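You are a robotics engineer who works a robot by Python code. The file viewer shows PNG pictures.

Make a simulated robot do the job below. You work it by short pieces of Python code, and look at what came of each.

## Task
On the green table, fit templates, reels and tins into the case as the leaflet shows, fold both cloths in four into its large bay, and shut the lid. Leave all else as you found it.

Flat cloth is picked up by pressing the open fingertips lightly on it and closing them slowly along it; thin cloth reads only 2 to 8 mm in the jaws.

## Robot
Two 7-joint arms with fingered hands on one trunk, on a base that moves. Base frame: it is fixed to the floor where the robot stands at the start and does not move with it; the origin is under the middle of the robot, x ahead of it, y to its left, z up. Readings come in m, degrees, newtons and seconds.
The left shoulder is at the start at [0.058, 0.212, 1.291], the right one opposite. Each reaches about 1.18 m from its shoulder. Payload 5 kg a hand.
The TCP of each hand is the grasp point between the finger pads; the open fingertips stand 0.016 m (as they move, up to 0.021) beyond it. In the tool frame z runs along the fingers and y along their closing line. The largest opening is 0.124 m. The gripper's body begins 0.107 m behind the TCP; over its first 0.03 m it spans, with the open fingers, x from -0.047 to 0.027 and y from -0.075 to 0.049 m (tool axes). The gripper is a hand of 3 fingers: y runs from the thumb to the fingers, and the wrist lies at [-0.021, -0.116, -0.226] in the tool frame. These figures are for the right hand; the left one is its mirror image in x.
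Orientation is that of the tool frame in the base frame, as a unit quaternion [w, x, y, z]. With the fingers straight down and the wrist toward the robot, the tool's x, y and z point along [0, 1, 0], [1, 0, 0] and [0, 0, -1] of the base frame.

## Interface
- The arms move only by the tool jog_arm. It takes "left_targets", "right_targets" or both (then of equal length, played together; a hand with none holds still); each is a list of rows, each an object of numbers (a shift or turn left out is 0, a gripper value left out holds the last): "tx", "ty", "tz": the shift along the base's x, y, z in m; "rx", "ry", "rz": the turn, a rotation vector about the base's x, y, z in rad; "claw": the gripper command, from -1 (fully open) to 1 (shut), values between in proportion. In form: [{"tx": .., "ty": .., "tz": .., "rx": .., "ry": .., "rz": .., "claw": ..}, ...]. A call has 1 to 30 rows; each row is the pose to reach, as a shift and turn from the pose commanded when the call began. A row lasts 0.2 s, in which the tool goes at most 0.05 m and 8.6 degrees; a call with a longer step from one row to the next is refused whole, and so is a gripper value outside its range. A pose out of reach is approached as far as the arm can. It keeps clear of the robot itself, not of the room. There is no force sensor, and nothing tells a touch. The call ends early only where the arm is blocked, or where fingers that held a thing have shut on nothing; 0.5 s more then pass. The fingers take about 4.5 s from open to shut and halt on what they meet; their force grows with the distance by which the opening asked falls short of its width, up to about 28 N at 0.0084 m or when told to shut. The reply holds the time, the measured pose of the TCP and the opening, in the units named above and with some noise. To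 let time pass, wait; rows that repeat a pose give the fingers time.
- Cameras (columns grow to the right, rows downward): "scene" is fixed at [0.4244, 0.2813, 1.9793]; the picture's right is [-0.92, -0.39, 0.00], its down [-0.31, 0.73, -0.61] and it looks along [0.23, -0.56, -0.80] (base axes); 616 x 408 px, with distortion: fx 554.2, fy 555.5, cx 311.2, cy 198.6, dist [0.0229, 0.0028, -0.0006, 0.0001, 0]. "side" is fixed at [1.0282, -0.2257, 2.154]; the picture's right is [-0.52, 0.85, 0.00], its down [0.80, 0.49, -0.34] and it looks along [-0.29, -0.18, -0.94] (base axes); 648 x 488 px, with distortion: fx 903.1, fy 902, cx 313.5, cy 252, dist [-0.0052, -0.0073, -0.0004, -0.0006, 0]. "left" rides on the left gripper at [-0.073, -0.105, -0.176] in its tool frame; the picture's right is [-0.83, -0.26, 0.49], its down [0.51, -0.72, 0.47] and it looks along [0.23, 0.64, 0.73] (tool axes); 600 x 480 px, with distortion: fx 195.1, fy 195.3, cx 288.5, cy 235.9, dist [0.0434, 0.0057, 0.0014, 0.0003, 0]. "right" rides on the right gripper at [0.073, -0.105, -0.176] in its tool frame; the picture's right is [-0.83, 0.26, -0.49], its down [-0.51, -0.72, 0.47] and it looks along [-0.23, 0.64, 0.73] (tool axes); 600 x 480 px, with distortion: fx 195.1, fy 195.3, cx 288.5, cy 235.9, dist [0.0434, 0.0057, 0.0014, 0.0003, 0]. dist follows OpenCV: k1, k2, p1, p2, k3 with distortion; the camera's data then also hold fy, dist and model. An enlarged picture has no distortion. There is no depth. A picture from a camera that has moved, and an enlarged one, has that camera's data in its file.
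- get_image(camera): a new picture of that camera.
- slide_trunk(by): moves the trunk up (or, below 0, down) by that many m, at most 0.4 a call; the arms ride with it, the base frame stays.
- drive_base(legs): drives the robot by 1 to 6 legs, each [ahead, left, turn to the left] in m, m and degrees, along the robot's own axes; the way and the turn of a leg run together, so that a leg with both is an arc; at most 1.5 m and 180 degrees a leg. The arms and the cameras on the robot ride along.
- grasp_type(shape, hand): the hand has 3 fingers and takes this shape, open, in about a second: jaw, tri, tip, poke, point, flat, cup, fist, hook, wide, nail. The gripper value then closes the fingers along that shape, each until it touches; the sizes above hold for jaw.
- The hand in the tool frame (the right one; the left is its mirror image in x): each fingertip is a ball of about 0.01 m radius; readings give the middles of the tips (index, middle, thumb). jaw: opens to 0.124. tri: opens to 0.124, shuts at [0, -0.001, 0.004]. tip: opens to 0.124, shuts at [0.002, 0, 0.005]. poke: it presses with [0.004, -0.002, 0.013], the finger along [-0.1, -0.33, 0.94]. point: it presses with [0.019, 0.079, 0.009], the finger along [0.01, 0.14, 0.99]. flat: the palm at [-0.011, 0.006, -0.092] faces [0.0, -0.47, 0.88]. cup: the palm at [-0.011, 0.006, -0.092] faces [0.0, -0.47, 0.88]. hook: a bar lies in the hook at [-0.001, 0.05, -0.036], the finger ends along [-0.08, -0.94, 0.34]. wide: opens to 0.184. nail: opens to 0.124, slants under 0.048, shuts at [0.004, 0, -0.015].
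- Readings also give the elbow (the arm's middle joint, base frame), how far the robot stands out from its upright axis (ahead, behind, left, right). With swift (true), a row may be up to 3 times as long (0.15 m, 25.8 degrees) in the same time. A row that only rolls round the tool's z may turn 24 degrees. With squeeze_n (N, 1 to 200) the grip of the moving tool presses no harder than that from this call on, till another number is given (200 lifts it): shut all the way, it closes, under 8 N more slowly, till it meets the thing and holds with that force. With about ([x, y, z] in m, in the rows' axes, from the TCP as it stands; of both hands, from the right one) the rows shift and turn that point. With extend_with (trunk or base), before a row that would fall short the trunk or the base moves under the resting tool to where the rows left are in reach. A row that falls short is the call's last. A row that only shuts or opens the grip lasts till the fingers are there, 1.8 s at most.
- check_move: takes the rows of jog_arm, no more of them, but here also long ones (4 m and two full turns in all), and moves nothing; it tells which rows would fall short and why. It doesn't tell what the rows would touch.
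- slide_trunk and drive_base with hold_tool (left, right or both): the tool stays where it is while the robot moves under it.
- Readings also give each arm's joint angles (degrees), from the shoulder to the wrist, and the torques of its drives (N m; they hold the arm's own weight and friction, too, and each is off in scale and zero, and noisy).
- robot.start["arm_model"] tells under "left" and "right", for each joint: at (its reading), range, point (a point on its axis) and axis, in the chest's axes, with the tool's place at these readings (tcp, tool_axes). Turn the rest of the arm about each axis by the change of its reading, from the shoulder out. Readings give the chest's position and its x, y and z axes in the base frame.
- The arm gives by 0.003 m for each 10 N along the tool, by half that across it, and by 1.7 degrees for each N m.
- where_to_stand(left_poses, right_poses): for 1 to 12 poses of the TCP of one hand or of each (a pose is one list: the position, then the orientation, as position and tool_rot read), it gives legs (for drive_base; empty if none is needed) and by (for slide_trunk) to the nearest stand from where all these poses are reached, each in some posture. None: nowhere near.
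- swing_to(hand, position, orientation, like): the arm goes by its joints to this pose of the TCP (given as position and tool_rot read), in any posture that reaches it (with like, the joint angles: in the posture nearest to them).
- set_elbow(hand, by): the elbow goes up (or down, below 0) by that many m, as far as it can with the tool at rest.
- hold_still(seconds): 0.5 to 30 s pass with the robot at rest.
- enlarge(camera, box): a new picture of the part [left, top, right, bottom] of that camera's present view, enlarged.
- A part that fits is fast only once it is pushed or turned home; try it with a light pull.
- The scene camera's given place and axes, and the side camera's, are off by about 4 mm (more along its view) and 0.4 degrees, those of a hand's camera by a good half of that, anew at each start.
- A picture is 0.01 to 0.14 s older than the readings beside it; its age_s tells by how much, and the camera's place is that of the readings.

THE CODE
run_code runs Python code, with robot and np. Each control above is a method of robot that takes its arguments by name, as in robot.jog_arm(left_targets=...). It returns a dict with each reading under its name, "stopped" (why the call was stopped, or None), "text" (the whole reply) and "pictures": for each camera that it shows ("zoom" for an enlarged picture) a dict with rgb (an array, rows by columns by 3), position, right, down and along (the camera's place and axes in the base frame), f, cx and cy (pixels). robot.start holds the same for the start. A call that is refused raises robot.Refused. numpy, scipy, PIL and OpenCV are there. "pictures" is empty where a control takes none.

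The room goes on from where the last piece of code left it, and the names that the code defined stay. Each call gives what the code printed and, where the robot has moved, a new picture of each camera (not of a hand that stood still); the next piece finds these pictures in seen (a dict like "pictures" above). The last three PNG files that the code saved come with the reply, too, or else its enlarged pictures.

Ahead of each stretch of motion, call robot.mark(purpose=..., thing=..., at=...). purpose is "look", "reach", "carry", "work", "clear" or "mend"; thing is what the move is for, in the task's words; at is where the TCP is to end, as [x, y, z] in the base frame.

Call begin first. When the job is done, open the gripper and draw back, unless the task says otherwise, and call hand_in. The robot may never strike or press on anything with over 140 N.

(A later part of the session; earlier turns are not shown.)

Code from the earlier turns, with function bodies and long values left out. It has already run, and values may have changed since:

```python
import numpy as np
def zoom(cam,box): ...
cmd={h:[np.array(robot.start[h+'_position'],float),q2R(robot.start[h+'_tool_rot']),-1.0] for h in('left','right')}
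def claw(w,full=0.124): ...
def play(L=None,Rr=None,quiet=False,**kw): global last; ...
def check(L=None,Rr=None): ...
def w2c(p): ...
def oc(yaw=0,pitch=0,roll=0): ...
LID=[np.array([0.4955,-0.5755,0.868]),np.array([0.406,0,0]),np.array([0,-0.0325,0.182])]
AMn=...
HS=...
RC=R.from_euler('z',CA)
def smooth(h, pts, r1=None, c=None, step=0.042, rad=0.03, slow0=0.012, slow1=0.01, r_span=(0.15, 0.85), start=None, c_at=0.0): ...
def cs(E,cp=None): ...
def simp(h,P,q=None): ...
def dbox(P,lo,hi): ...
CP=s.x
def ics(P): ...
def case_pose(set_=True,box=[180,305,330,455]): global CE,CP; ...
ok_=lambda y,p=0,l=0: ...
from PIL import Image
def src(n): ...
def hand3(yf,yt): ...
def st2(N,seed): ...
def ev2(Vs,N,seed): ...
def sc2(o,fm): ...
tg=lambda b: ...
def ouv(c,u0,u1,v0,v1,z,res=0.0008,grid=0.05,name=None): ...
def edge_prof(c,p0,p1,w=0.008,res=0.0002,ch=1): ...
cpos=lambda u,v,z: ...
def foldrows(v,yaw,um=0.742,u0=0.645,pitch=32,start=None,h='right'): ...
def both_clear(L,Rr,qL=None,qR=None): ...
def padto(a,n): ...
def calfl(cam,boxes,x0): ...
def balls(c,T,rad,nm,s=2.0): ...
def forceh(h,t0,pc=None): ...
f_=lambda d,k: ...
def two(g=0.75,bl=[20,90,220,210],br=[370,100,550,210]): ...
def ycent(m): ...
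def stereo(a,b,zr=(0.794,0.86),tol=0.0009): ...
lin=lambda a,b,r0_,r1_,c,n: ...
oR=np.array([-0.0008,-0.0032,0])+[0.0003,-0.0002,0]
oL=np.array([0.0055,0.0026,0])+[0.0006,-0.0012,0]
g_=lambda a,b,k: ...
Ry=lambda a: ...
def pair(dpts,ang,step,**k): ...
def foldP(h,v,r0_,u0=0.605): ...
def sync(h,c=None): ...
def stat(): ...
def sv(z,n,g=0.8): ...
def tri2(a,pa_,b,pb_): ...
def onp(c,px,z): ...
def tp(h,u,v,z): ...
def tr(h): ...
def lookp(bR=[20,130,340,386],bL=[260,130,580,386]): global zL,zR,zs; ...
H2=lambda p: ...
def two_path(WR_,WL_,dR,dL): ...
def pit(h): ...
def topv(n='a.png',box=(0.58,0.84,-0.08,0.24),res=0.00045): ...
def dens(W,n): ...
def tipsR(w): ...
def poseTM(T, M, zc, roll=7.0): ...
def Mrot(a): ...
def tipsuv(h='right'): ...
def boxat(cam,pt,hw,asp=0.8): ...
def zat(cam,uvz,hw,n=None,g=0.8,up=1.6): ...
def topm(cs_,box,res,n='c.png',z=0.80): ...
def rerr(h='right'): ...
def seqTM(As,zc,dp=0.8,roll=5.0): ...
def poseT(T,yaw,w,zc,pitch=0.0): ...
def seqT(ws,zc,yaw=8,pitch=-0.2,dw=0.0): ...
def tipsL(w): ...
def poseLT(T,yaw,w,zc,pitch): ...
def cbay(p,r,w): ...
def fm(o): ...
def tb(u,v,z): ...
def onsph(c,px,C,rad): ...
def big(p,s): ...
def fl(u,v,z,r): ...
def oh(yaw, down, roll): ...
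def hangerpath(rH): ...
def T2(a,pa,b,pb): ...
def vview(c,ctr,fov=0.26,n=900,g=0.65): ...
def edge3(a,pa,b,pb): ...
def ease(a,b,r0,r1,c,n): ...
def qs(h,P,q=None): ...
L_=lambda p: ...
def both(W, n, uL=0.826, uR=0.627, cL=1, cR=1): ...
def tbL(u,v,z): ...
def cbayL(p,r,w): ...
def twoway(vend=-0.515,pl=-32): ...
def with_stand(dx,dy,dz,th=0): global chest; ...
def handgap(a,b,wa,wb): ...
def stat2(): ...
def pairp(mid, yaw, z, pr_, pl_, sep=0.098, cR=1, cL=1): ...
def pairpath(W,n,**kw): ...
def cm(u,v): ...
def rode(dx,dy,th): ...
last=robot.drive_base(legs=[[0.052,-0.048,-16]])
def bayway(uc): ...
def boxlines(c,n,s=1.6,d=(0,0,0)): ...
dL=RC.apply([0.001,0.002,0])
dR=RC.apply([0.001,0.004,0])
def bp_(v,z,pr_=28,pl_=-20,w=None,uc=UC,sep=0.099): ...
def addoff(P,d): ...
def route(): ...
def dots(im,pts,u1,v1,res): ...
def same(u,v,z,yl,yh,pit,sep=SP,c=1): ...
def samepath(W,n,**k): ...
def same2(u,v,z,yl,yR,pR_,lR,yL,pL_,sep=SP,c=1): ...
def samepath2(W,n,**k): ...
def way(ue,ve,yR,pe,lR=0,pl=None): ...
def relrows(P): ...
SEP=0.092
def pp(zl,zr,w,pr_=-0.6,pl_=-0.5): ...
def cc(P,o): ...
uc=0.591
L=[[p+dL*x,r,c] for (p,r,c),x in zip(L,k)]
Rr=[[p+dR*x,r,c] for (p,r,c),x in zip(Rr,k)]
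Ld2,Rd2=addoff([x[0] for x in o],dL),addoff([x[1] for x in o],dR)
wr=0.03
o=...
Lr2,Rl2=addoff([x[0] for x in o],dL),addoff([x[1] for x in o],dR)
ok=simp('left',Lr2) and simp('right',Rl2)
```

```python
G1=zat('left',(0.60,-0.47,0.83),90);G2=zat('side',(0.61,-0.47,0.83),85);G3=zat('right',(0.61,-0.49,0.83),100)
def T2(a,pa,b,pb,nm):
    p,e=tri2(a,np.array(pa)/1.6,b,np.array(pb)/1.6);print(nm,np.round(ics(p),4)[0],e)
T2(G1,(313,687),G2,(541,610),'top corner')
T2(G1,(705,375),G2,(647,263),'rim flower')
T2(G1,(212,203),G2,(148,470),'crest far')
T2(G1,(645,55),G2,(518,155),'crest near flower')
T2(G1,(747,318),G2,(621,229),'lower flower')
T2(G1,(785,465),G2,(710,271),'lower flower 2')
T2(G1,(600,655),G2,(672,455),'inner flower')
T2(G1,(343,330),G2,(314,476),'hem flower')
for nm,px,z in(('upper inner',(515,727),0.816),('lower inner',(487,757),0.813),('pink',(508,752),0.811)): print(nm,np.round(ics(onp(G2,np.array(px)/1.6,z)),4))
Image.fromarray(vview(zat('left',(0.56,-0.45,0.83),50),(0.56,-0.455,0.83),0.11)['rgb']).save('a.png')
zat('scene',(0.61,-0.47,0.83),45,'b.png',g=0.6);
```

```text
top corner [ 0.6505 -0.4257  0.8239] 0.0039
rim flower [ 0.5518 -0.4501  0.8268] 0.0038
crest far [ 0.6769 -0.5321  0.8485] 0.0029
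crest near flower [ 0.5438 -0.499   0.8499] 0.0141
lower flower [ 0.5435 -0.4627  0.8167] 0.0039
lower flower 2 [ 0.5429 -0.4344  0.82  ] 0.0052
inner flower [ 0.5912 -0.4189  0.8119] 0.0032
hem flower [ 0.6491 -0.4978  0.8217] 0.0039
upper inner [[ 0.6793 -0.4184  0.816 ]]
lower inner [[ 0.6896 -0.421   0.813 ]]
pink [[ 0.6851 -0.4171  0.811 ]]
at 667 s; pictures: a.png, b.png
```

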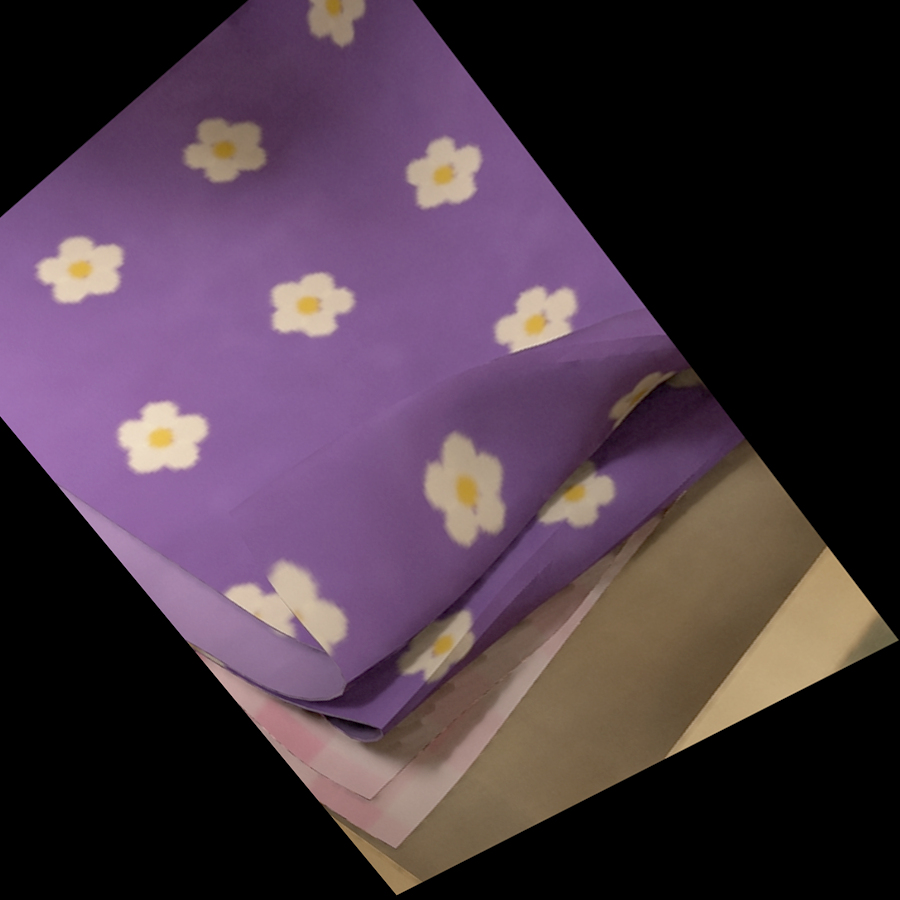

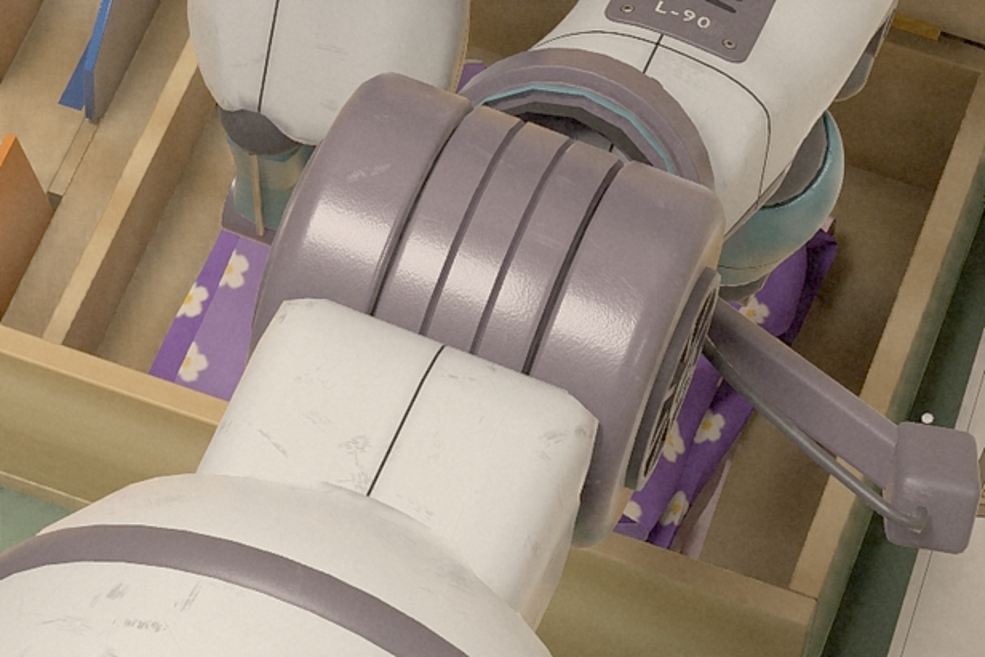

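```python
print(LID);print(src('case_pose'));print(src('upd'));print(CP)
k0=cs([0.82,-0.60,1.03])[0]
K1=zat('side',k0,75,'a.png',g=0.8);K2=zat('scene',k0,60,'b.png',g=0.7);boxlines(robot.get_image(camera='side')['pictures']['side'] and zat('side',cs([0.72,-0.52,0.92])[0],210),'c.png')
```

```text
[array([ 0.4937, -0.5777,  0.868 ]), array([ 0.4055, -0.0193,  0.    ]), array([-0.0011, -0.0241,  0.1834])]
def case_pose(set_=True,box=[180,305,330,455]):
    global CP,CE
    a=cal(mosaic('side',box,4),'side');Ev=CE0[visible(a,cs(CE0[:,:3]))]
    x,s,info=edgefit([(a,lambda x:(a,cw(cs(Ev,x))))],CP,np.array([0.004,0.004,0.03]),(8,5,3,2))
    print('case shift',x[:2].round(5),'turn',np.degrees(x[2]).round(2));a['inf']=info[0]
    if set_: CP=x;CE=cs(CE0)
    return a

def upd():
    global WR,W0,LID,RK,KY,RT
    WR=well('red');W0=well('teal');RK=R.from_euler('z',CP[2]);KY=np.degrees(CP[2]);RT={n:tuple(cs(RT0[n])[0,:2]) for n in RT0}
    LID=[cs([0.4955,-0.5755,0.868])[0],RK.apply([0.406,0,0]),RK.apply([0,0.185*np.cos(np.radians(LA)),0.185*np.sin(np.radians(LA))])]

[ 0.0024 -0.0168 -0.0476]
at 667 s; pictures: a.png, b.png, c.png
```

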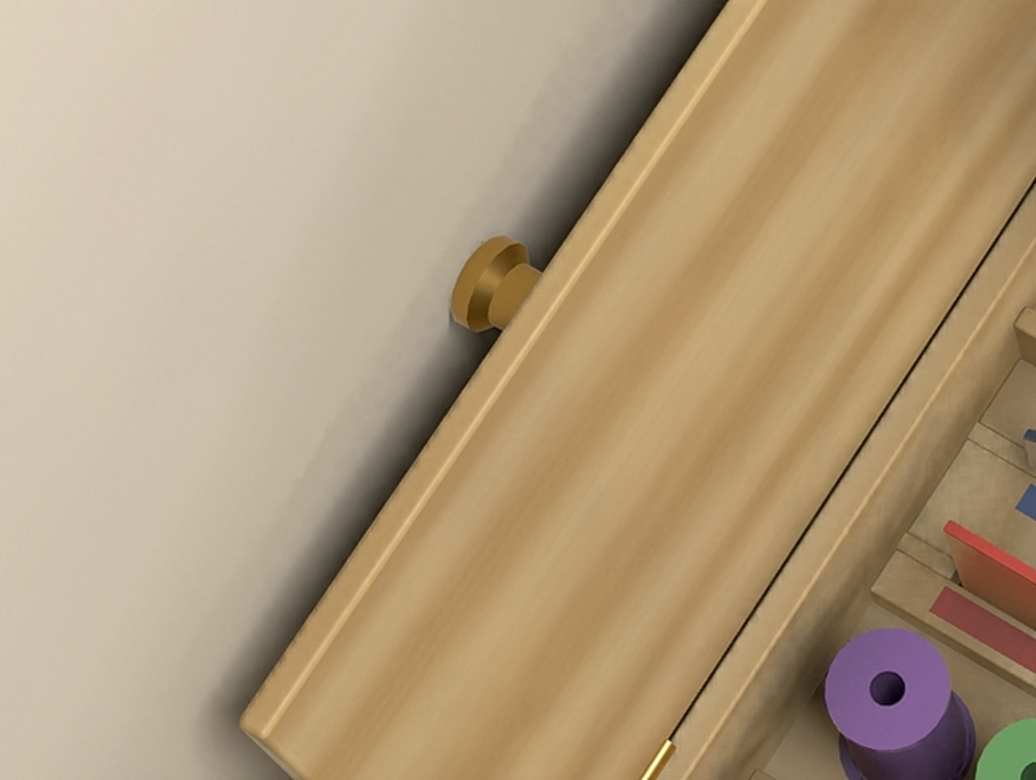

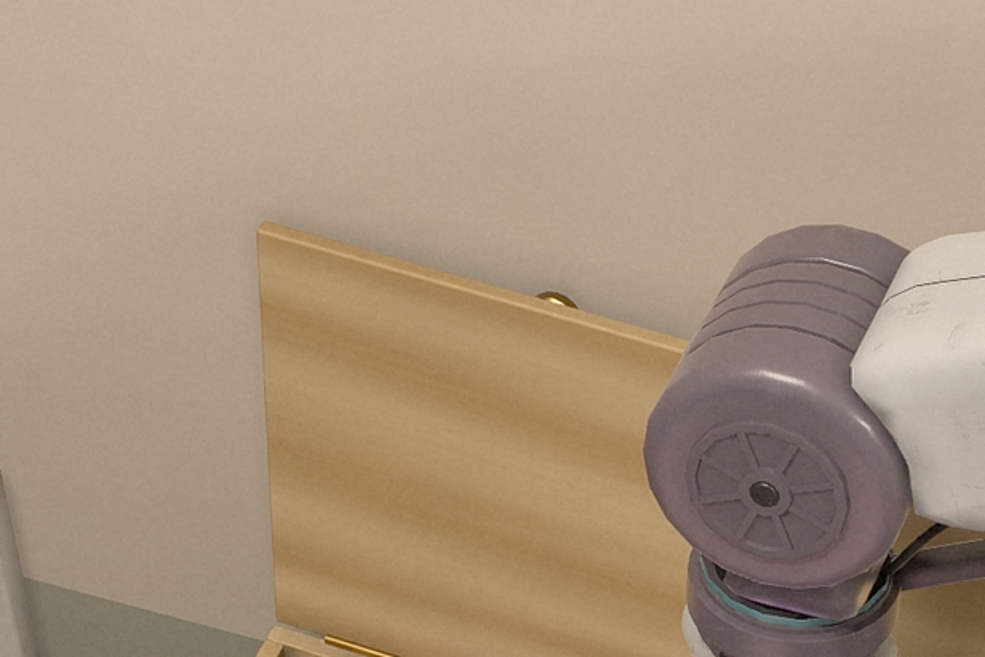

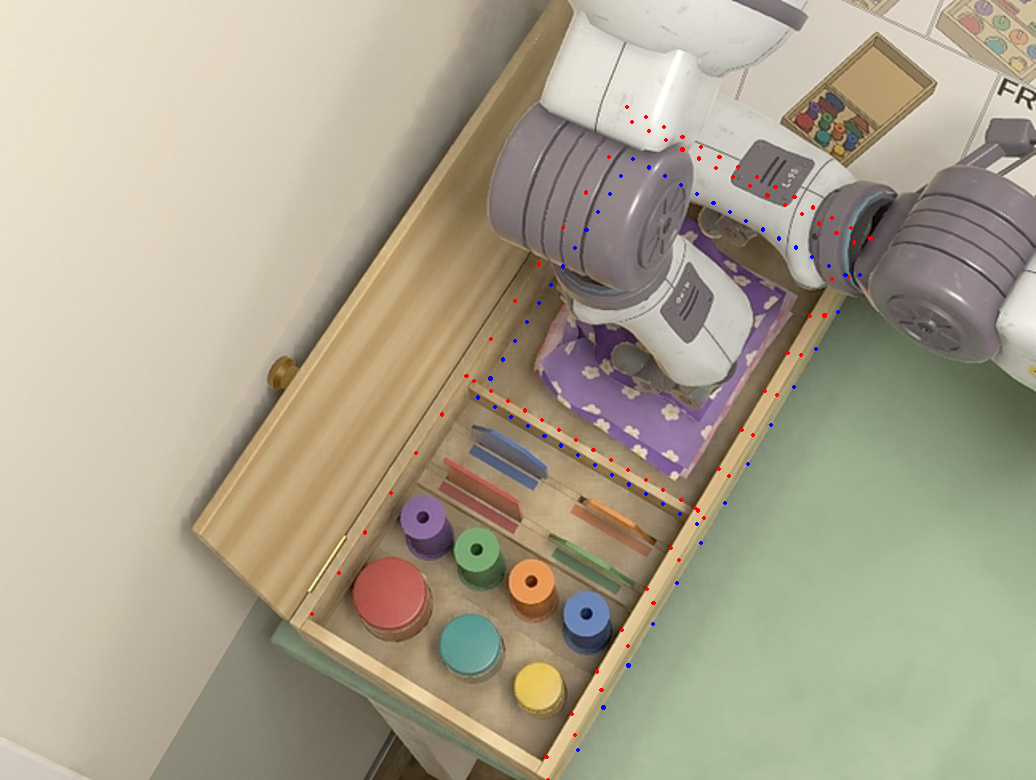

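```python
a=case_pose(set_=False)
T2(K1,(263,736),K2,(258,231),'lid top inner far corner');T2(K1,(241,722),K2,(266,221),'lid top outer far corner')
T2(K1,(668,742),K2,(400,657),'hinge end?')
T2(K1,(480,278),K2,(555,304),'knob head centre approx')
K3=zat('side',cs([0.88,-0.575,0.87])[0],35);K4=zat('scene',cs([0.88,-0.575,0.87])[0],28)
Image.fromarray(np.hstack([vview(K3,cs([0.88,-0.575,0.87])[0],0.09,n=600)['rgb'],vview(K4,cs([0.88,-0.575,0.87])[0],0.09,n=600)['rgb']])).save('a.png')
V3=vview(K3,cs([0.88,-0.575,0.87])[0],0.09,n=600);V4=vview(K4,cs([0.88,-0.575,0.87])[0],0.09,n=600)
k1=cs([0.79,-0.615,1.035])[0];V1=vview(zat('side',k1,26),k1,0.06,n=600);V2=vview(zat('scene',k1,22),k1,0.06,n=600)
Image.fromarray(np.hstack([V1['rgb'],V2['rgb']])).save('b.png')
```

```text
edges 546/644 rms 0.36 px
case shift [ 0.0024 -0.0168] turn -2.74
lid top inner far corner [ 0.9008 -0.5976  1.0525] 0.0
lid top outer far corner [ 0.9005 -0.6031  1.0524] 0.0004
hinge end? [ 0.8429 -0.57    0.8807] 0.0058
knob head centre approx [ 0.7996 -0.6203  1.0328] 0.0012
at 667 s; pictures: a.png, b.png
```

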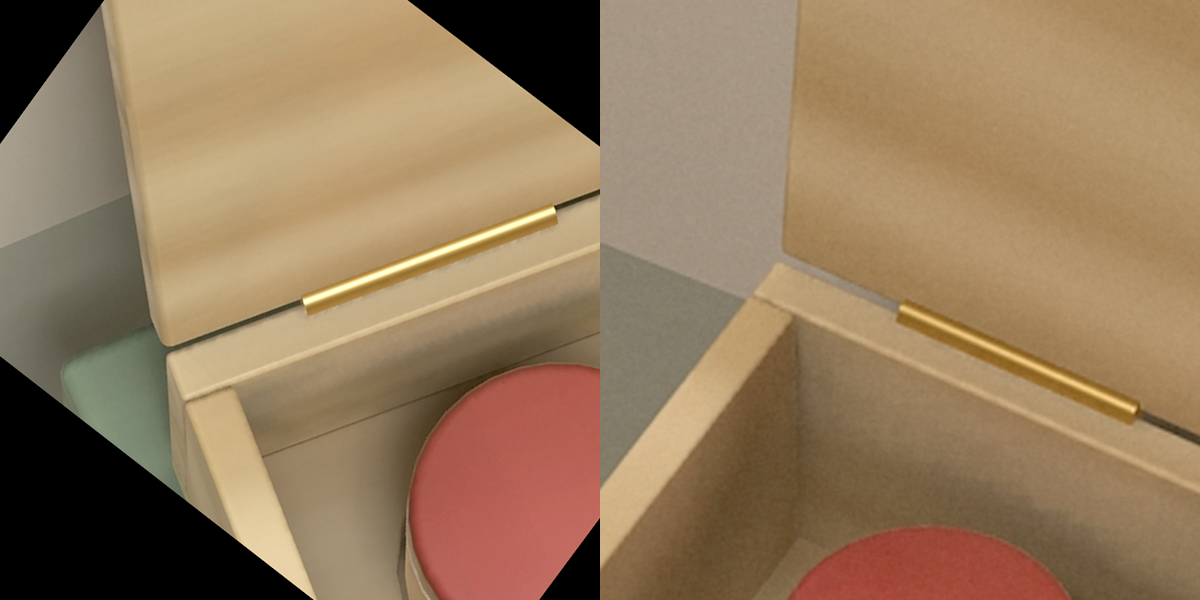

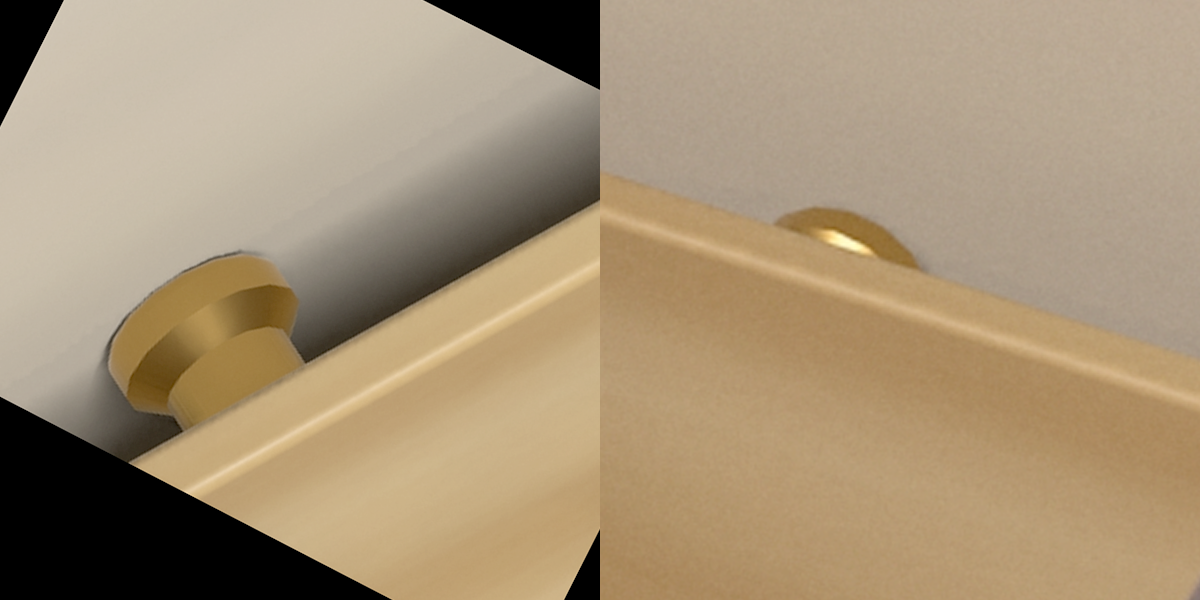

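```python
print('knob top in table coords',cs([0.80,-0.6228,1.033]),cs([0.56,-0.603,1.05]),cs([0.62,-0.603,1.05]))
HV,HZ,LL,LT=-0.5755,0.8682,0.1857,0.006
WALLV=cs([0.80,-0.6228,1.033])[0][1]
def lidpt(th,r,n=0):
    t=np.radians(th);return np.array([HV+r*np.cos(t)-n*np.sin(t),HZ+r*np.sin(t)+n*np.cos(t)])
def sph(h,p,r,w):
    S=np.vstack([hand3(w/2+0.009,-w/2-0.011),HS]).copy()
    if h=='left': S[:,0]*=-1
    P=w2c(p+(oL-dL if h=='left' else oR-dR)+r.apply(S[:,:3]));return P,ics(P),S[:,3]
NTH=10;NF=22
def lidclear(h,p,r,w,th):
    P,Cc,rad=sph(h,p,r,w);t=np.radians(th);d=Cc[:,1:]-[HV,HZ];Q=np.c_[Cc[:,0],d@[np.cos(t),np.sin(t)],d@[-np.sin(t),np.cos(t)]]
    dl=dbox(Q,(0.4955,0,0),(0.9015,LL,LT))-rad;dc=dbox(Cc,(0.4955,-0.575,0.79),(0.9015,-0.3884,0.8677))-rad;dk=np.linalg.norm(Q-[0.80,0.166,0.016],axis=1)-0.014-rad
    return dict(wall=(P[:,1]-WALLV-rad).min(),thumb=dl[:NTH].min(),fing=dl[NTH:NTH+NF].min(),body=dl[NTH+NF:].min(),case=dc.min(),knob=dk.min(),table=(P[:,2]-0.7975-rad).min())
print(len(hand3(0.02,-0.02)),len(HS))
def tippose(h,tip,u,vz,pitch,w):
    r=ok_(90,pitch) if h=='right' else ok_(-90,pitch)
    t=np.array([0,w/2+0.011,0.0047]) if tip=='f' else np.array([0,-w/2-0.011,0.004])
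    return [cpos(*cs([u,*vz])[0])-r.apply(t)-(oR-dR if h=='right' else oL-dL),r,claw(w)]
for h,tip,u,pts in(('left','f',0.57,(-35,-45,-55)),('right','t',0.60,(35,45,55))):
    for pit in pts:
        x=tippose(h,tip,u,lidpt(97,0.181,0.020),pit,0.034);print(h,pit,fm(lidclear(h,x[0],x[1],0.034,97)))
        simp(h,lin(cmd[h][0],x[0],cmd[h][1],x[1],1,12))
```

```text
knob top in table coords [[ 0.7956 -0.6394  1.033 ]] [[ 0.5568 -0.6083  1.05  ]] [[ 0.6167 -0.6111  1.05  ]]
36 6
left -35 wall -1 thumb 12 fing 3 body 63 case 134 knob 184 table 205
sim left clear [0.055 0.063 0.052 0.154] at [11  0  7  0] of 12 margin 8 j2 err 0.0001 q [ 73. -15. -80.  58.  67. -18.  -8.]
left -45 wall 3 thumb 4 fing 1 body 61 case 127 knob 184 table 197
sim left clear [0.069 0.062 0.058 0.151] at [11  0  7  0] of 12 margin 10 j2 err 0.0001 q [ 79. -13. -95.  58.  82.   2. -10.]
left -55 wall 6 thumb -4 fing -1 body 60 case 121 knob 184 table 190
sim left clear [0.081 0.06  0.062 0.146] at [11  0 10  4] of 12 margin 9 j2 err 0.0001 q [ 77. -14. -99.  55.  71.  17.   2.]
right 35 wall 3 thumb -0 fing 11 body 69 case 135 knob 162 table 205
sim right clear [0.024 0.088 0.077 0.266] at [11  0 11  0] of 12 margin 36 j3 err 0.0001 q [ 108.   62. -111.   82.   98.  -76.  -89.]
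right 45 wall 3 thumb -3 fing 4 body 68 case 125 knob 161 table 195
sim right clear [0.037 0.089 0.077 0.266] at [11  0 11  0] of 12 margin 32 j3 err 0.0000 q [ 109.   61. -115.   87.   87.  -75.  -81.]
right 55 wall 3 thumb -5 fing -4 body 68 case 115 knob 160 table 185
sim right clear [0.04  0.089 0.077 0.266] at [11  0 11  0] of 12 margin 28 j3 err 0.0000 q [ 110.   60. -119.   91.   77.  -75.  -73.]
at 667 s; pictures: none, as the robot has not moved
```

```python
UL=0.59;WF=0.032;DF=WF+0.022
def fork(vz_f,pitch): return tippose('right','f',UL,vz_f,pitch,WF)
def forkt(vz_t,pitch): return tippose('right','t',UL,vz_t,pitch,WF)
PH0=36
hov=forkt(lidpt(97,0.208,0.0165),PH0)
Ra=smooth('right',[bp_(-0.485,0.95,uc=uc,sep=SEP)[1][0]+dR,cpos(*cs([0.615,-0.52,1.055])[0])-oR+dR,hov[0]+RC.apply([0,0.02,0.008]),hov[0]],r1=hov[1],c=claw(WF),step=0.032,slow1=0.006,rad=0.03)
La=smooth('left',[cpos(*cs([0.545,-0.45,0.94])[0])-oL,tp('left',0.57,-0.30,0.96),tp('left',0.62,0.0,0.96)],r1=oc(-80,-20,0),step=0.048,slow0=0.02,slow1=0.015)
print(len(La),len(Ra));simp('left',La);qLa=simp.q.copy();simp('right',Ra);qRa=simp.q.copy();both_clear(La,Ra)
n=max(len(La),len(Ra));La+=[La[-1]]*(n-len(La));Ra+=[Ra[-1]]*(n-len(Ra))
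for a,b in zip(La,Ra): print(np.round(ics(w2c(b[0]+oR-dR))[0],3),fm(lidclear('right',b[0],b[1],WF,97)),'| L',fm({k:v for k,v in lidclear('left',a[0],a[1],0.03,97).items() if k in('fing','thumb','case')}),'gap %.3f'%handgap(a,b,0.03,WF))
```

```text
13 11
sim left clear [0.136 0.066 0.097 0.15 ] at [0 0 0 3] of 13 margin 16 j4 err 0.0001 q [ 57.  55. -74. 128.  43. -33.  18.]
sim right clear [0.026 0.09  0.093 0.268] at [10  0 10  0] of 11 margin 36 j3 err 0.0001 q [ 110.   64. -111.   84.   97.  -78.  -88.]
arms apart 0.027 at row 2 spheres [19. 19.]
[ 0.637 -0.499  0.916] wall 84 thumb 46 fing 92 body 89 case 22 knob 149 table 92 | L thumb 108 fing 50 case 26 gap 0.019
[ 0.637 -0.492  0.937] wall 91 thumb 55 fing 101 body 99 case 43 knob 158 table 113 | L thumb 146 fing 88 case 45 gap 0.017
[ 0.633 -0.492  0.966] wall 94 thumb 58 fing 104 body 107 case 71 knob 168 table 141 | L thumb 192 fing 134 case 55 gap 0.013
[ 0.628 -0.499  0.993] wall 94 thumb 55 fing 100 body 117 case 98 knob 167 table 168 | L thumb 238 fing 180 case 79 gap 0.031
[ 0.622 -0.509  1.021] wall 86 thumb 50 fing 93 body 130 case 125 knob 166 table 195 | L thumb 284 fing 227 case 98 gap 0.078
[ 0.615 -0.521  1.046] wall 74 thumb 41 fing 83 body 137 case 149 knob 171 table 219 | L thumb 330 fing 274 case 127 gap 0.131
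[ 0.604 -0.543  1.06 ] wall 53 thumb 26 fing 63 body 125 case 163 knob 174 table 234 | L thumb 376 fing 321 case 163 gap 0.192
[ 0.595 -0.563  1.065] wall 33 thumb 16 fing 43 body 111 case 168 knob 175 table 238 | L thumb 422 fing 368 case 203 gap 0.252
[ 0.59  -0.577  1.065] wall 19 thumb 15 fing 29 body 101 case 168 knob 175 table 238 | L thumb 467 fing 414 case 245 gap 0.308
[ 0.59  -0.587  1.062] wall 10 thumb 14 fing 19 body 92 case 165 knob 172 table 236 | L thumb 513 fing 460 case 288 gap 0.360
[ 0.59  -0.593  1.06 ] wall 3 thumb 14 fing 13 body 86 case 163 knob 170 table 233 | L thumb 554 fing 501 case 326 gap 0.405
[ 0.59  -0.593  1.06 ] wall 3 thumb 14 fing 13 body 86 case 163 knob 170 table 233 | L thumb 581 fing 528 case 352 gap 0.431
[ 0.59  -0.593  1.06 ] wall 3 thumb 14 fing 13 body 86 case 163 knob 170 table 233 | L thumb 599 fing 546 case 369 gap 0.448
at 667 s; pictures: none, as the robot has not moved
```

```python
def phi(th): return np.interp(th,[0,10,30,60,85,97],[68,68,60,47,37,PH0])
A1_=[(96.5,0.198,0.0165),(95.5,0.189,0.0165),(93.5,0.181,0.017),(90,0.177,0.0172),(85,0.176,0.0175)]
Rb=[forkt(lidpt(th,r,n),phi(th)) for th,r,n in A1_];TH=[x[0] for x in A1_]
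def lidco(x,th,tip):
    t=np.array([0,WF/2+0.011,0.0047]) if tip=='f' else np.array([0,-WF/2-0.011,0.004]);c=ics(w2c(x[0]+oR-dR+x[1].apply(t)))[0];d=c[1:]-[HV,HZ];a=np.radians(th)
    return np.array([d@[np.cos(a),np.sin(a)],d@[-np.sin(a),np.cos(a)]]).round(4)
print(lidco(Rb[-1],85,'f'))
for th in(75,67,59,51,43,35,27,20,14,10):
    m=np.radians(phi(th)-(90-th));rf=min(0.175-DF*np.sin(m),0.172);Rb.append(fork(lidpt(th,rf,-0.0105),phi(th)));TH.append(th)
for x,th in zip(Rb,TH): print(th,np.round(ics(w2c(x[0]+oR-dR))[0],3),'t',lidco(x,th,'t'),'f',lidco(x,th,'f'),fm(lidclear('right',x[0],x[1],WF,th)))
simp('right',Rb,qRa);qRb=simp.q.copy();print(simp.cl.round(3)[:,:2].T);both_clear([La[-1]],Rb,qLa,qRa);print(AMn['right']['rg'])
```

```text
[ 0.1468 -0.0279]
96.5 [ 0.59 -0.59  1.05] t [0.198  0.0165] f [ 0.161  -0.0228] wall 6 thumb 6 fing 13 body 80 case 153 knob 170 table 223
95.5 [ 0.59  -0.586  1.042] t [0.189  0.0165] f [ 0.1526 -0.0234] wall 11 thumb 1 fing 14 body 75 case 145 knob 171 table 215
93.5 [ 0.59  -0.579  1.035] t [0.181 0.017] f [ 0.1459 -0.024 ] wall 17 thumb -2 fing 14 body 71 case 138 knob 172 table 208
90 [ 0.59  -0.569  1.032] t [0.177  0.0172] f [ 0.1443 -0.0257] wall 28 thumb -4 fing 16 body 69 case 135 knob 172 table 205
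85 [ 0.59  -0.554  1.032] t [0.176  0.0175] f [ 0.1468 -0.0279] wall 43 thumb -3 fing 18 body 68 case 135 knob 172 table 205
75 [ 0.59  -0.543  1.033] t [0.1756 0.0377] f [ 0.1513 -0.0105] wall 54 thumb 18 fing 1 body 55 case 133 knob 167 table 203
67 [ 0.59  -0.521  1.029] t [0.1757 0.0396] f [ 0.1555 -0.0105] wall 77 thumb 21 fing 1 body 56 case 127 knob 166 table 197
59 [ 0.59  -0.499  1.023] t [0.1757 0.0411] f [ 0.1597 -0.0105] wall 100 thumb 24 fing 1 body 58 case 118 knob 166 table 189
51 [ 0.59  -0.478  1.013] t [0.1757 0.0422] f [ 0.1639 -0.0105] wall 123 thumb 26 fing 1 body 61 case 106 knob 166 table 177
43 [ 0.59  -0.457  1.   ] t [0.1757 0.043 ] f [ 0.1681 -0.0105] wall 144 thumb 27 fing 1 body 64 case 91 knob 166 table 162
35 [ 0.59  -0.439  0.984] t [0.1754 0.0434] f [ 0.172  -0.0105] wall 164 thumb 27 fing 1 body 67 case 73 knob 167 table 143
27 [ 0.59  -0.426  0.963] t [0.171  0.0435] f [ 0.172  -0.0105] wall 178 thumb 27 fing 1 body 66 case 50 knob 166 table 119
20 [ 0.59  -0.418  0.943] t [0.1671 0.0433] f [ 0.172  -0.0105] wall 187 thumb 27 fing 1 body 65 case 30 knob 166 table 97
14 [ 0.59  -0.413  0.926] t [0.1637 0.0429] f [ 0.172  -0.0105] wall 194 thumb 27 fing 1 body 64 case 12 knob 166 table 77
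10 [ 0.59  -0.41   0.915] t [0.1615 0.0425] f [ 0.172  -0.0105] wall 197 thumb 26 fing 1 body 63 case -0 knob 166 table 64
sim right clear [0.028 0.086 0.088 0.212] at [ 0 14  1 14] of 15 margin 26 j3 err 0.0000 q [  99.   46. -121.  103.   59.  -82.  -39.]
[[0.028 0.031 0.034 0.034 0.034 0.035 0.037 0.04  0.044 0.05  0.057 0.066 0.073 0.079 0.084]
 [0.153 0.149 0.145 0.144 0.144 0.145 0.144 0.141 0.137 0.131 0.124 0.115 0.104 0.093 0.086]]
arms apart 0.178 at row 14 spheres [19. 14.]
[[ -66.  170.]
 [ -23.  147.]
 [-147.  147.]
 [   2.  144.]
 [-164.  164.]
 [-115.  115.]
 [-172.  172.]]
at 667 s; pictures: none, as the robot has not moved
```

```python
UL=0.565;WF=0.025
hov=forkt((-0.611,1.076),PH0);print(fm(lidclear('right',hov[0],hov[1],WF,97)))
Ra=smooth('right',[bp_(-0.488,0.955,uc=uc,sep=SEP)[1][0]+dR,cpos(*cs([0.615,-0.52,1.06])[0])-oR+dR,hov[0]+RC.apply([0.004,0.025,0.007]),hov[0]],r1=hov[1],c=claw(WF),step=0.03,slow1=0.006,rad=0.03)
La=smooth('left',[cpos(*cs([0.543,-0.45,0.94])[0])-oL,tp('left',0.555,-0.30,0.96),tp('left',0.63,-0.02,0.97)],r1=oc(-80,-20,0),step=0.048,slow0=0.02,slow1=0.015)
n=max(len(La),len(Ra));La+=[La[-1]]*(n-len(La));Ra+=[Ra[-1]]*(n-len(Ra))
ok=simp('left',La) and simp('right',Ra);both_clear(La,Ra);g=[round(handgap(a,b,0.03,0.03),3) for a,b in zip(La,Ra)];print(g)
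cl=[lidclear('right',b[0],b[1],WF,97) for b in Ra];print(fm({k:min(c[k] for c in cl) for k in cl[0]}))
check(La,Ra)
if ok and min(g)>0.012:
    robot.mark(purpose='reach',thing='lid',at=[float(x) for x in Ra[-1][0]])
    play(La,Ra);t0R=np.array(last['right_joint torques']);print(np.round(ics(tipsuv('right')),4))
    zat('right',cs([UL,-0.605,1.05])[0],70,'a.png',g=0.7);zat('side',cs([0.60,-0.52,0.90])[0],110,'b.png',g=0.7);zat('scene',cs([0.60,-0.52,0.92])[0],75,'c.png',g=0.7)
```

```text
wall 11 thumb 15 fing 14 body 92 case 170 knob 195 table 241
sim left clear [0.136 0.065 0.096 0.145] at [0 0 0 3] of 13 margin 17 j2 err 0.0000 q [ 58.  52. -74. 126.  44. -34.  18.]
sim right clear [0.028 0.091 0.099 0.27 ] at [10  0  0  0] of 13 margin 35 j3 err 0.0001 q [ 112.   67. -112.   89.   96.  -79.  -87.]
arms apart 0.030 at row 0 spheres [18. 18.]
[np.float64(0.019), np.float64(0.019), np.float64(0.017), np.float64(0.037), np.float64(0.081), np.float64(0.13), np.float64(0.183), np.float64(0.238), np.float64(0.292), np.float64(0.343), np.float64(0.387), np.float64(0.411), np.float64(0.428)]
wall 11 thumb 15 fing 14 body 88 case 25 knob 149 table 95
every row is in reach
left fingertips at the last pose, as now bent (base frame): [[0.621, -0.007, 0.974], [0.645, -0.002, 0.975], [0.619, 0.042, 0.959]]
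right fingertips at the last pose, as now bent (base frame): [[0.591, -0.533, 1.048], [0.616, -0.533, 1.048], [0.6, -0.574, 1.08]]
left pos [0.6237 0.0194 0.9711] err [-0.0002  0.0012  0.0011] rot err [ 0.   0.  -0.2] open 0.0304 elbow [0.549, 0.644, 1.1711] q [60.4, 52.6, -76.6, 126.4, 43.8, -33.3, 19.6]
right pos [ 0.5999 -0.5495  1.067 ] err [-0.0001  0.0017  0.0016] rot err [0.4 0.1 0.3] open 0.0234 elbow [0.185, -0.5091, 1.3981] q [111.2, 66.9, -111.4, 88.4, 96.2, -79.2, -87.0]
t 671.0 stopped None
[[ 0.5567 -0.5693  1.05  ]
 [ 0.5818 -0.569   1.05  ]
 [ 0.5665 -0.605   1.0768]]
at 671 s; pictures: scene, right, left, side, a.png, b.png, c.png
```

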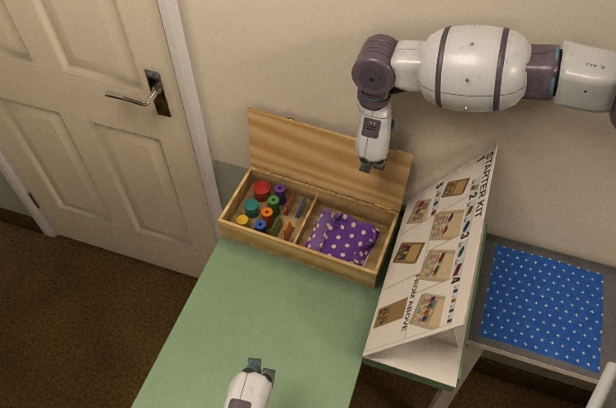

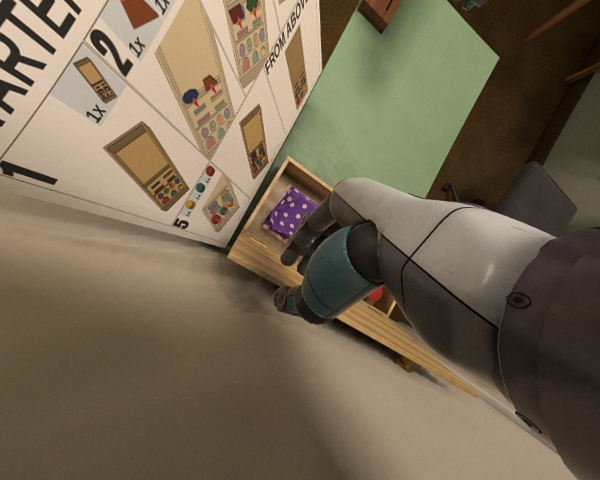

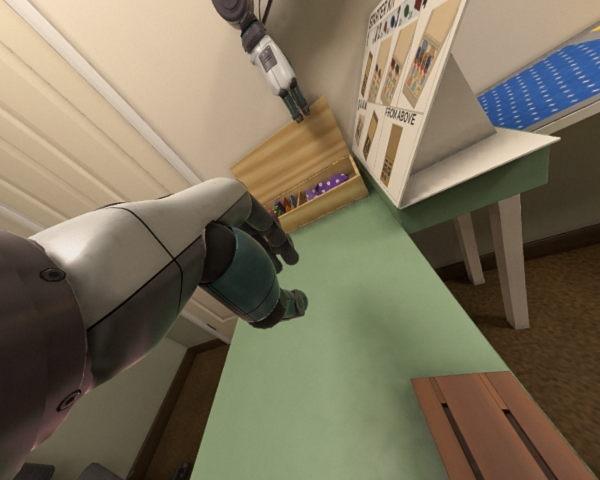

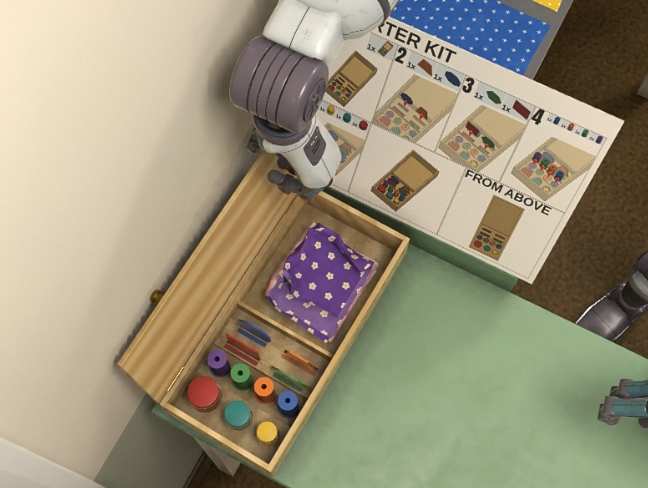

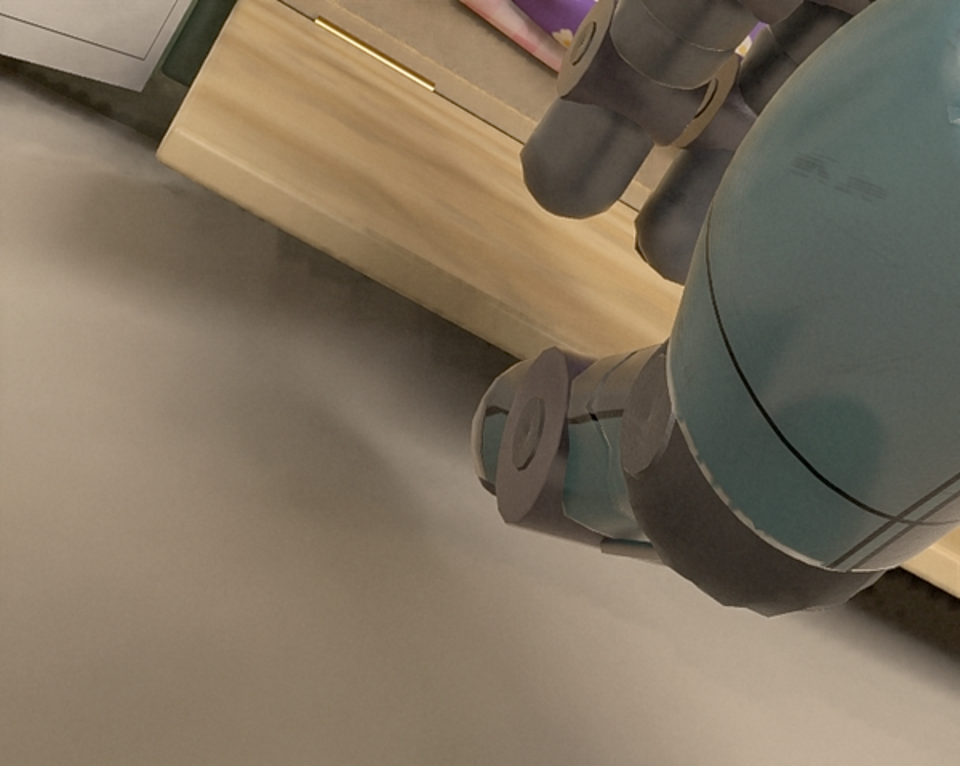

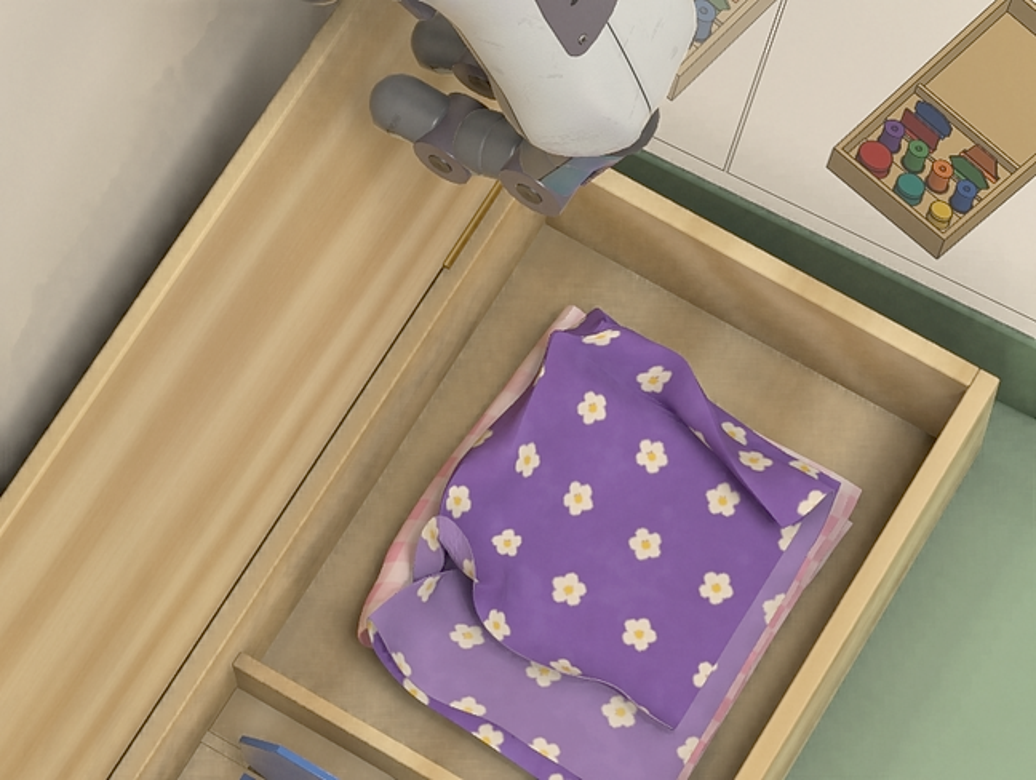

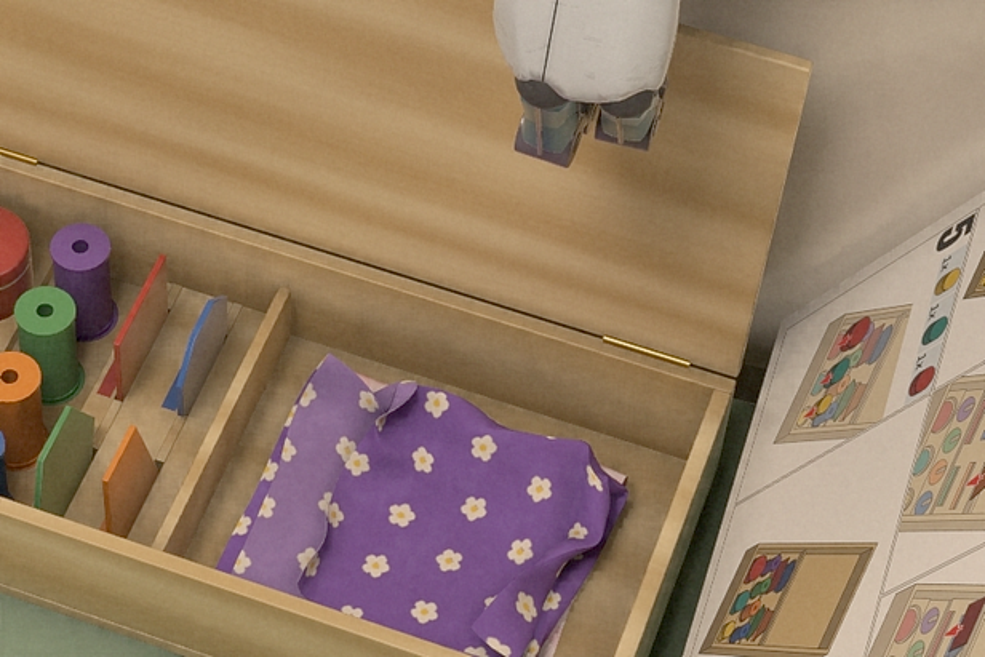

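```python
H1=zat('side',cs([0.61,-0.48,0.83])[0],75,'a.png',g=0.7);H2=zat('scene',cs([0.61,-0.48,0.83])[0],48,'b.png',g=0.7)
im1=zat('side',cs([0.80,-0.48,0.83])[0],100);z=zoom('side',[455,180,545,280])
a=Image.fromarray(im1['rgb']);b=Image.fromarray(z['rgb']);W_=Image.new('RGB',(a.width+b.width,max(a.height,b.height)));W_.paste(a,(0,0));W_.paste(b,(a.width,0));W_.save('c.png')
```

```text
at 671 s; pictures: a.png, b.png, c.png
```

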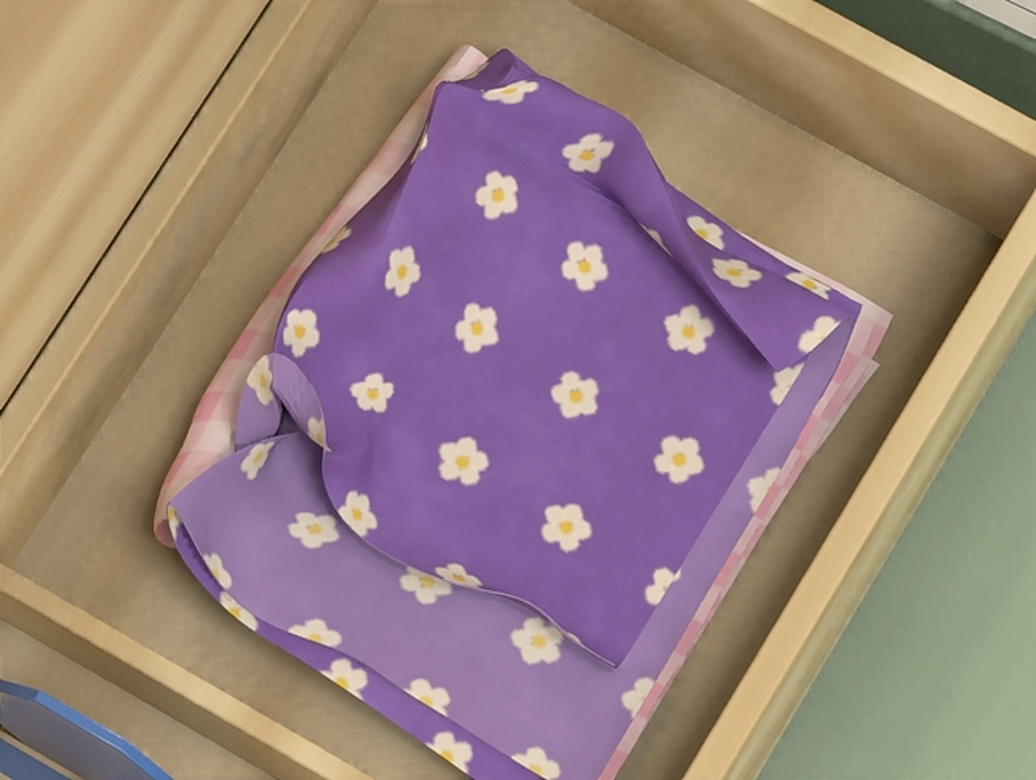

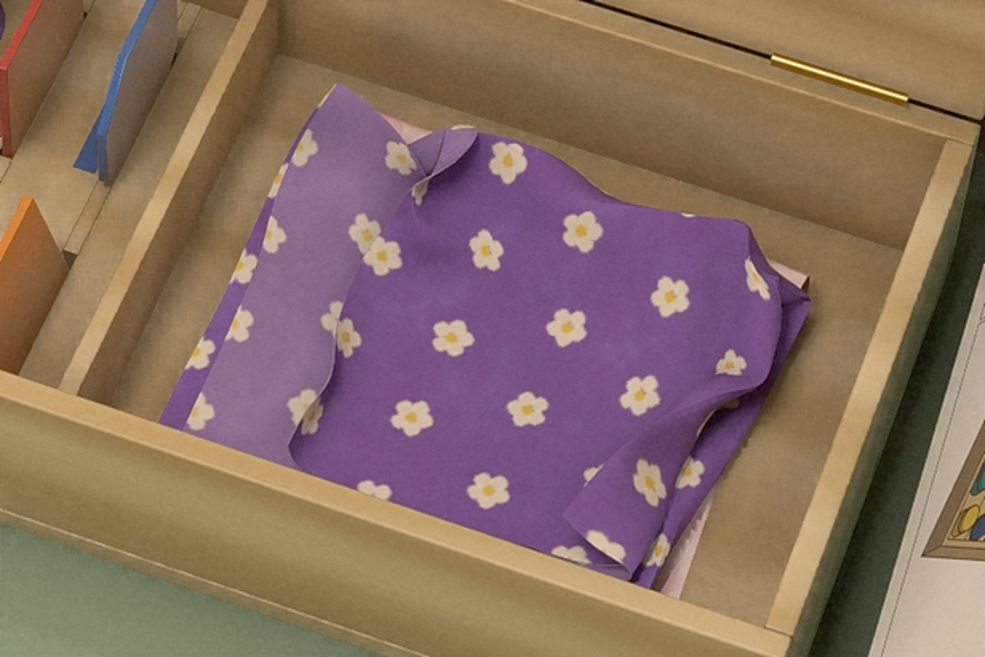

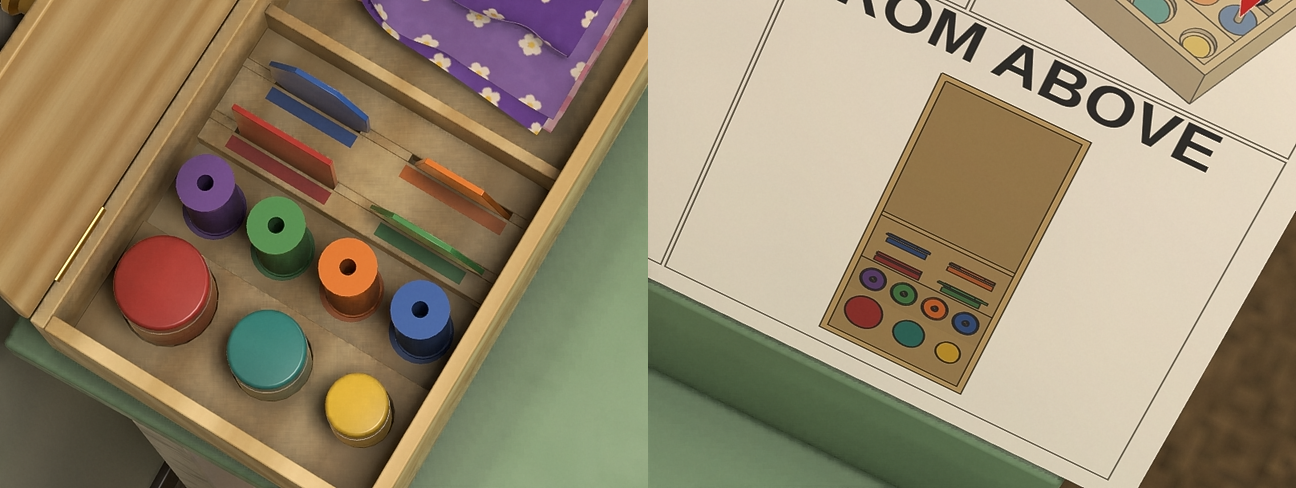

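```python
for nm,p,q in(('crinkle top',(272,354),(470,128)),('crest near',(440,84),(745,222)),('crest far',(168,505),(338,84)),('flower crest',(301,331),(507,162)),('f2',(401,271),(581,231)),('f3',(497,195),(669,296)),('f centre',(575,395),(527,409)),('f front',(680,459),(489,490)),('rim flower',(587,154),(731,362)),('rim tip',(778,370),(563,515)),('top corner',(613,667),(289,447))):
    T2(H1,p,H2,q,nm)
Z1=zat('right',cs([UL,-0.605,1.05])[0],70)
for px in((158,155),(300,238),(515,357),(905,570)): print('outer top edge',np.round(ics(onp(Z1,np.array(px)/1.6,1.0522)),4))
for px in((175,122),(540,335)): print('inner top edge',np.round(ics(onp(Z1,np.array(px)/1.6,1.0528)),4))
for px in((317,20),(435,88)): print('hinge',np.round(ics(onp(Z1,np.array(px)/1.6,0.8685)),4))
S1=zat('side',cs([UL,-0.605,1.06])[0],32,'a.png',g=0.6);S2=zat('left',cs([UL,-0.605,1.06])[0],28,'b.png',g=0.6)
```

```text
crinkle top [ 0.6329 -0.5316  0.8512] 0.0012
crest near [ 0.5504 -0.5348  0.8424] 0.0001
crest far [ 0.6755 -0.5346  0.8469] 0.0004
flower crest [ 0.6211 -0.5312  0.8406] 0.0004
f2 [ 0.5943 -0.5196  0.8351] 0.0002
f3 [ 0.5643 -0.5106  0.8305] 0.0002
f centre [ 0.5927 -0.4718  0.8106] 0.0002
f front [ 0.5938 -0.442   0.8109] 0.0002
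rim flower [ 0.5418 -0.4986  0.8253] 0.0009
rim tip [ 0.5687 -0.4301  0.8309] 0.0001
top corner [ 0.6496 -0.4285  0.8209] 0.0004
outer top edge [[ 0.4973 -0.5989  1.0522]]
outer top edge [[ 0.5229 -0.5996  1.0522]]
outer top edge [[ 0.5637 -0.6     1.0522]]
outer top edge [[ 0.6473 -0.6     1.0522]]
inner top edge [[ 0.4968 -0.5931  1.0528]]
inner top edge [[ 0.5654 -0.5947  1.0528]]
hinge [[ 0.5195 -0.5716  0.8685]]
hinge [[ 0.5599 -0.5713  0.8685]]
at 671 s; pictures: a.png, b.png
```

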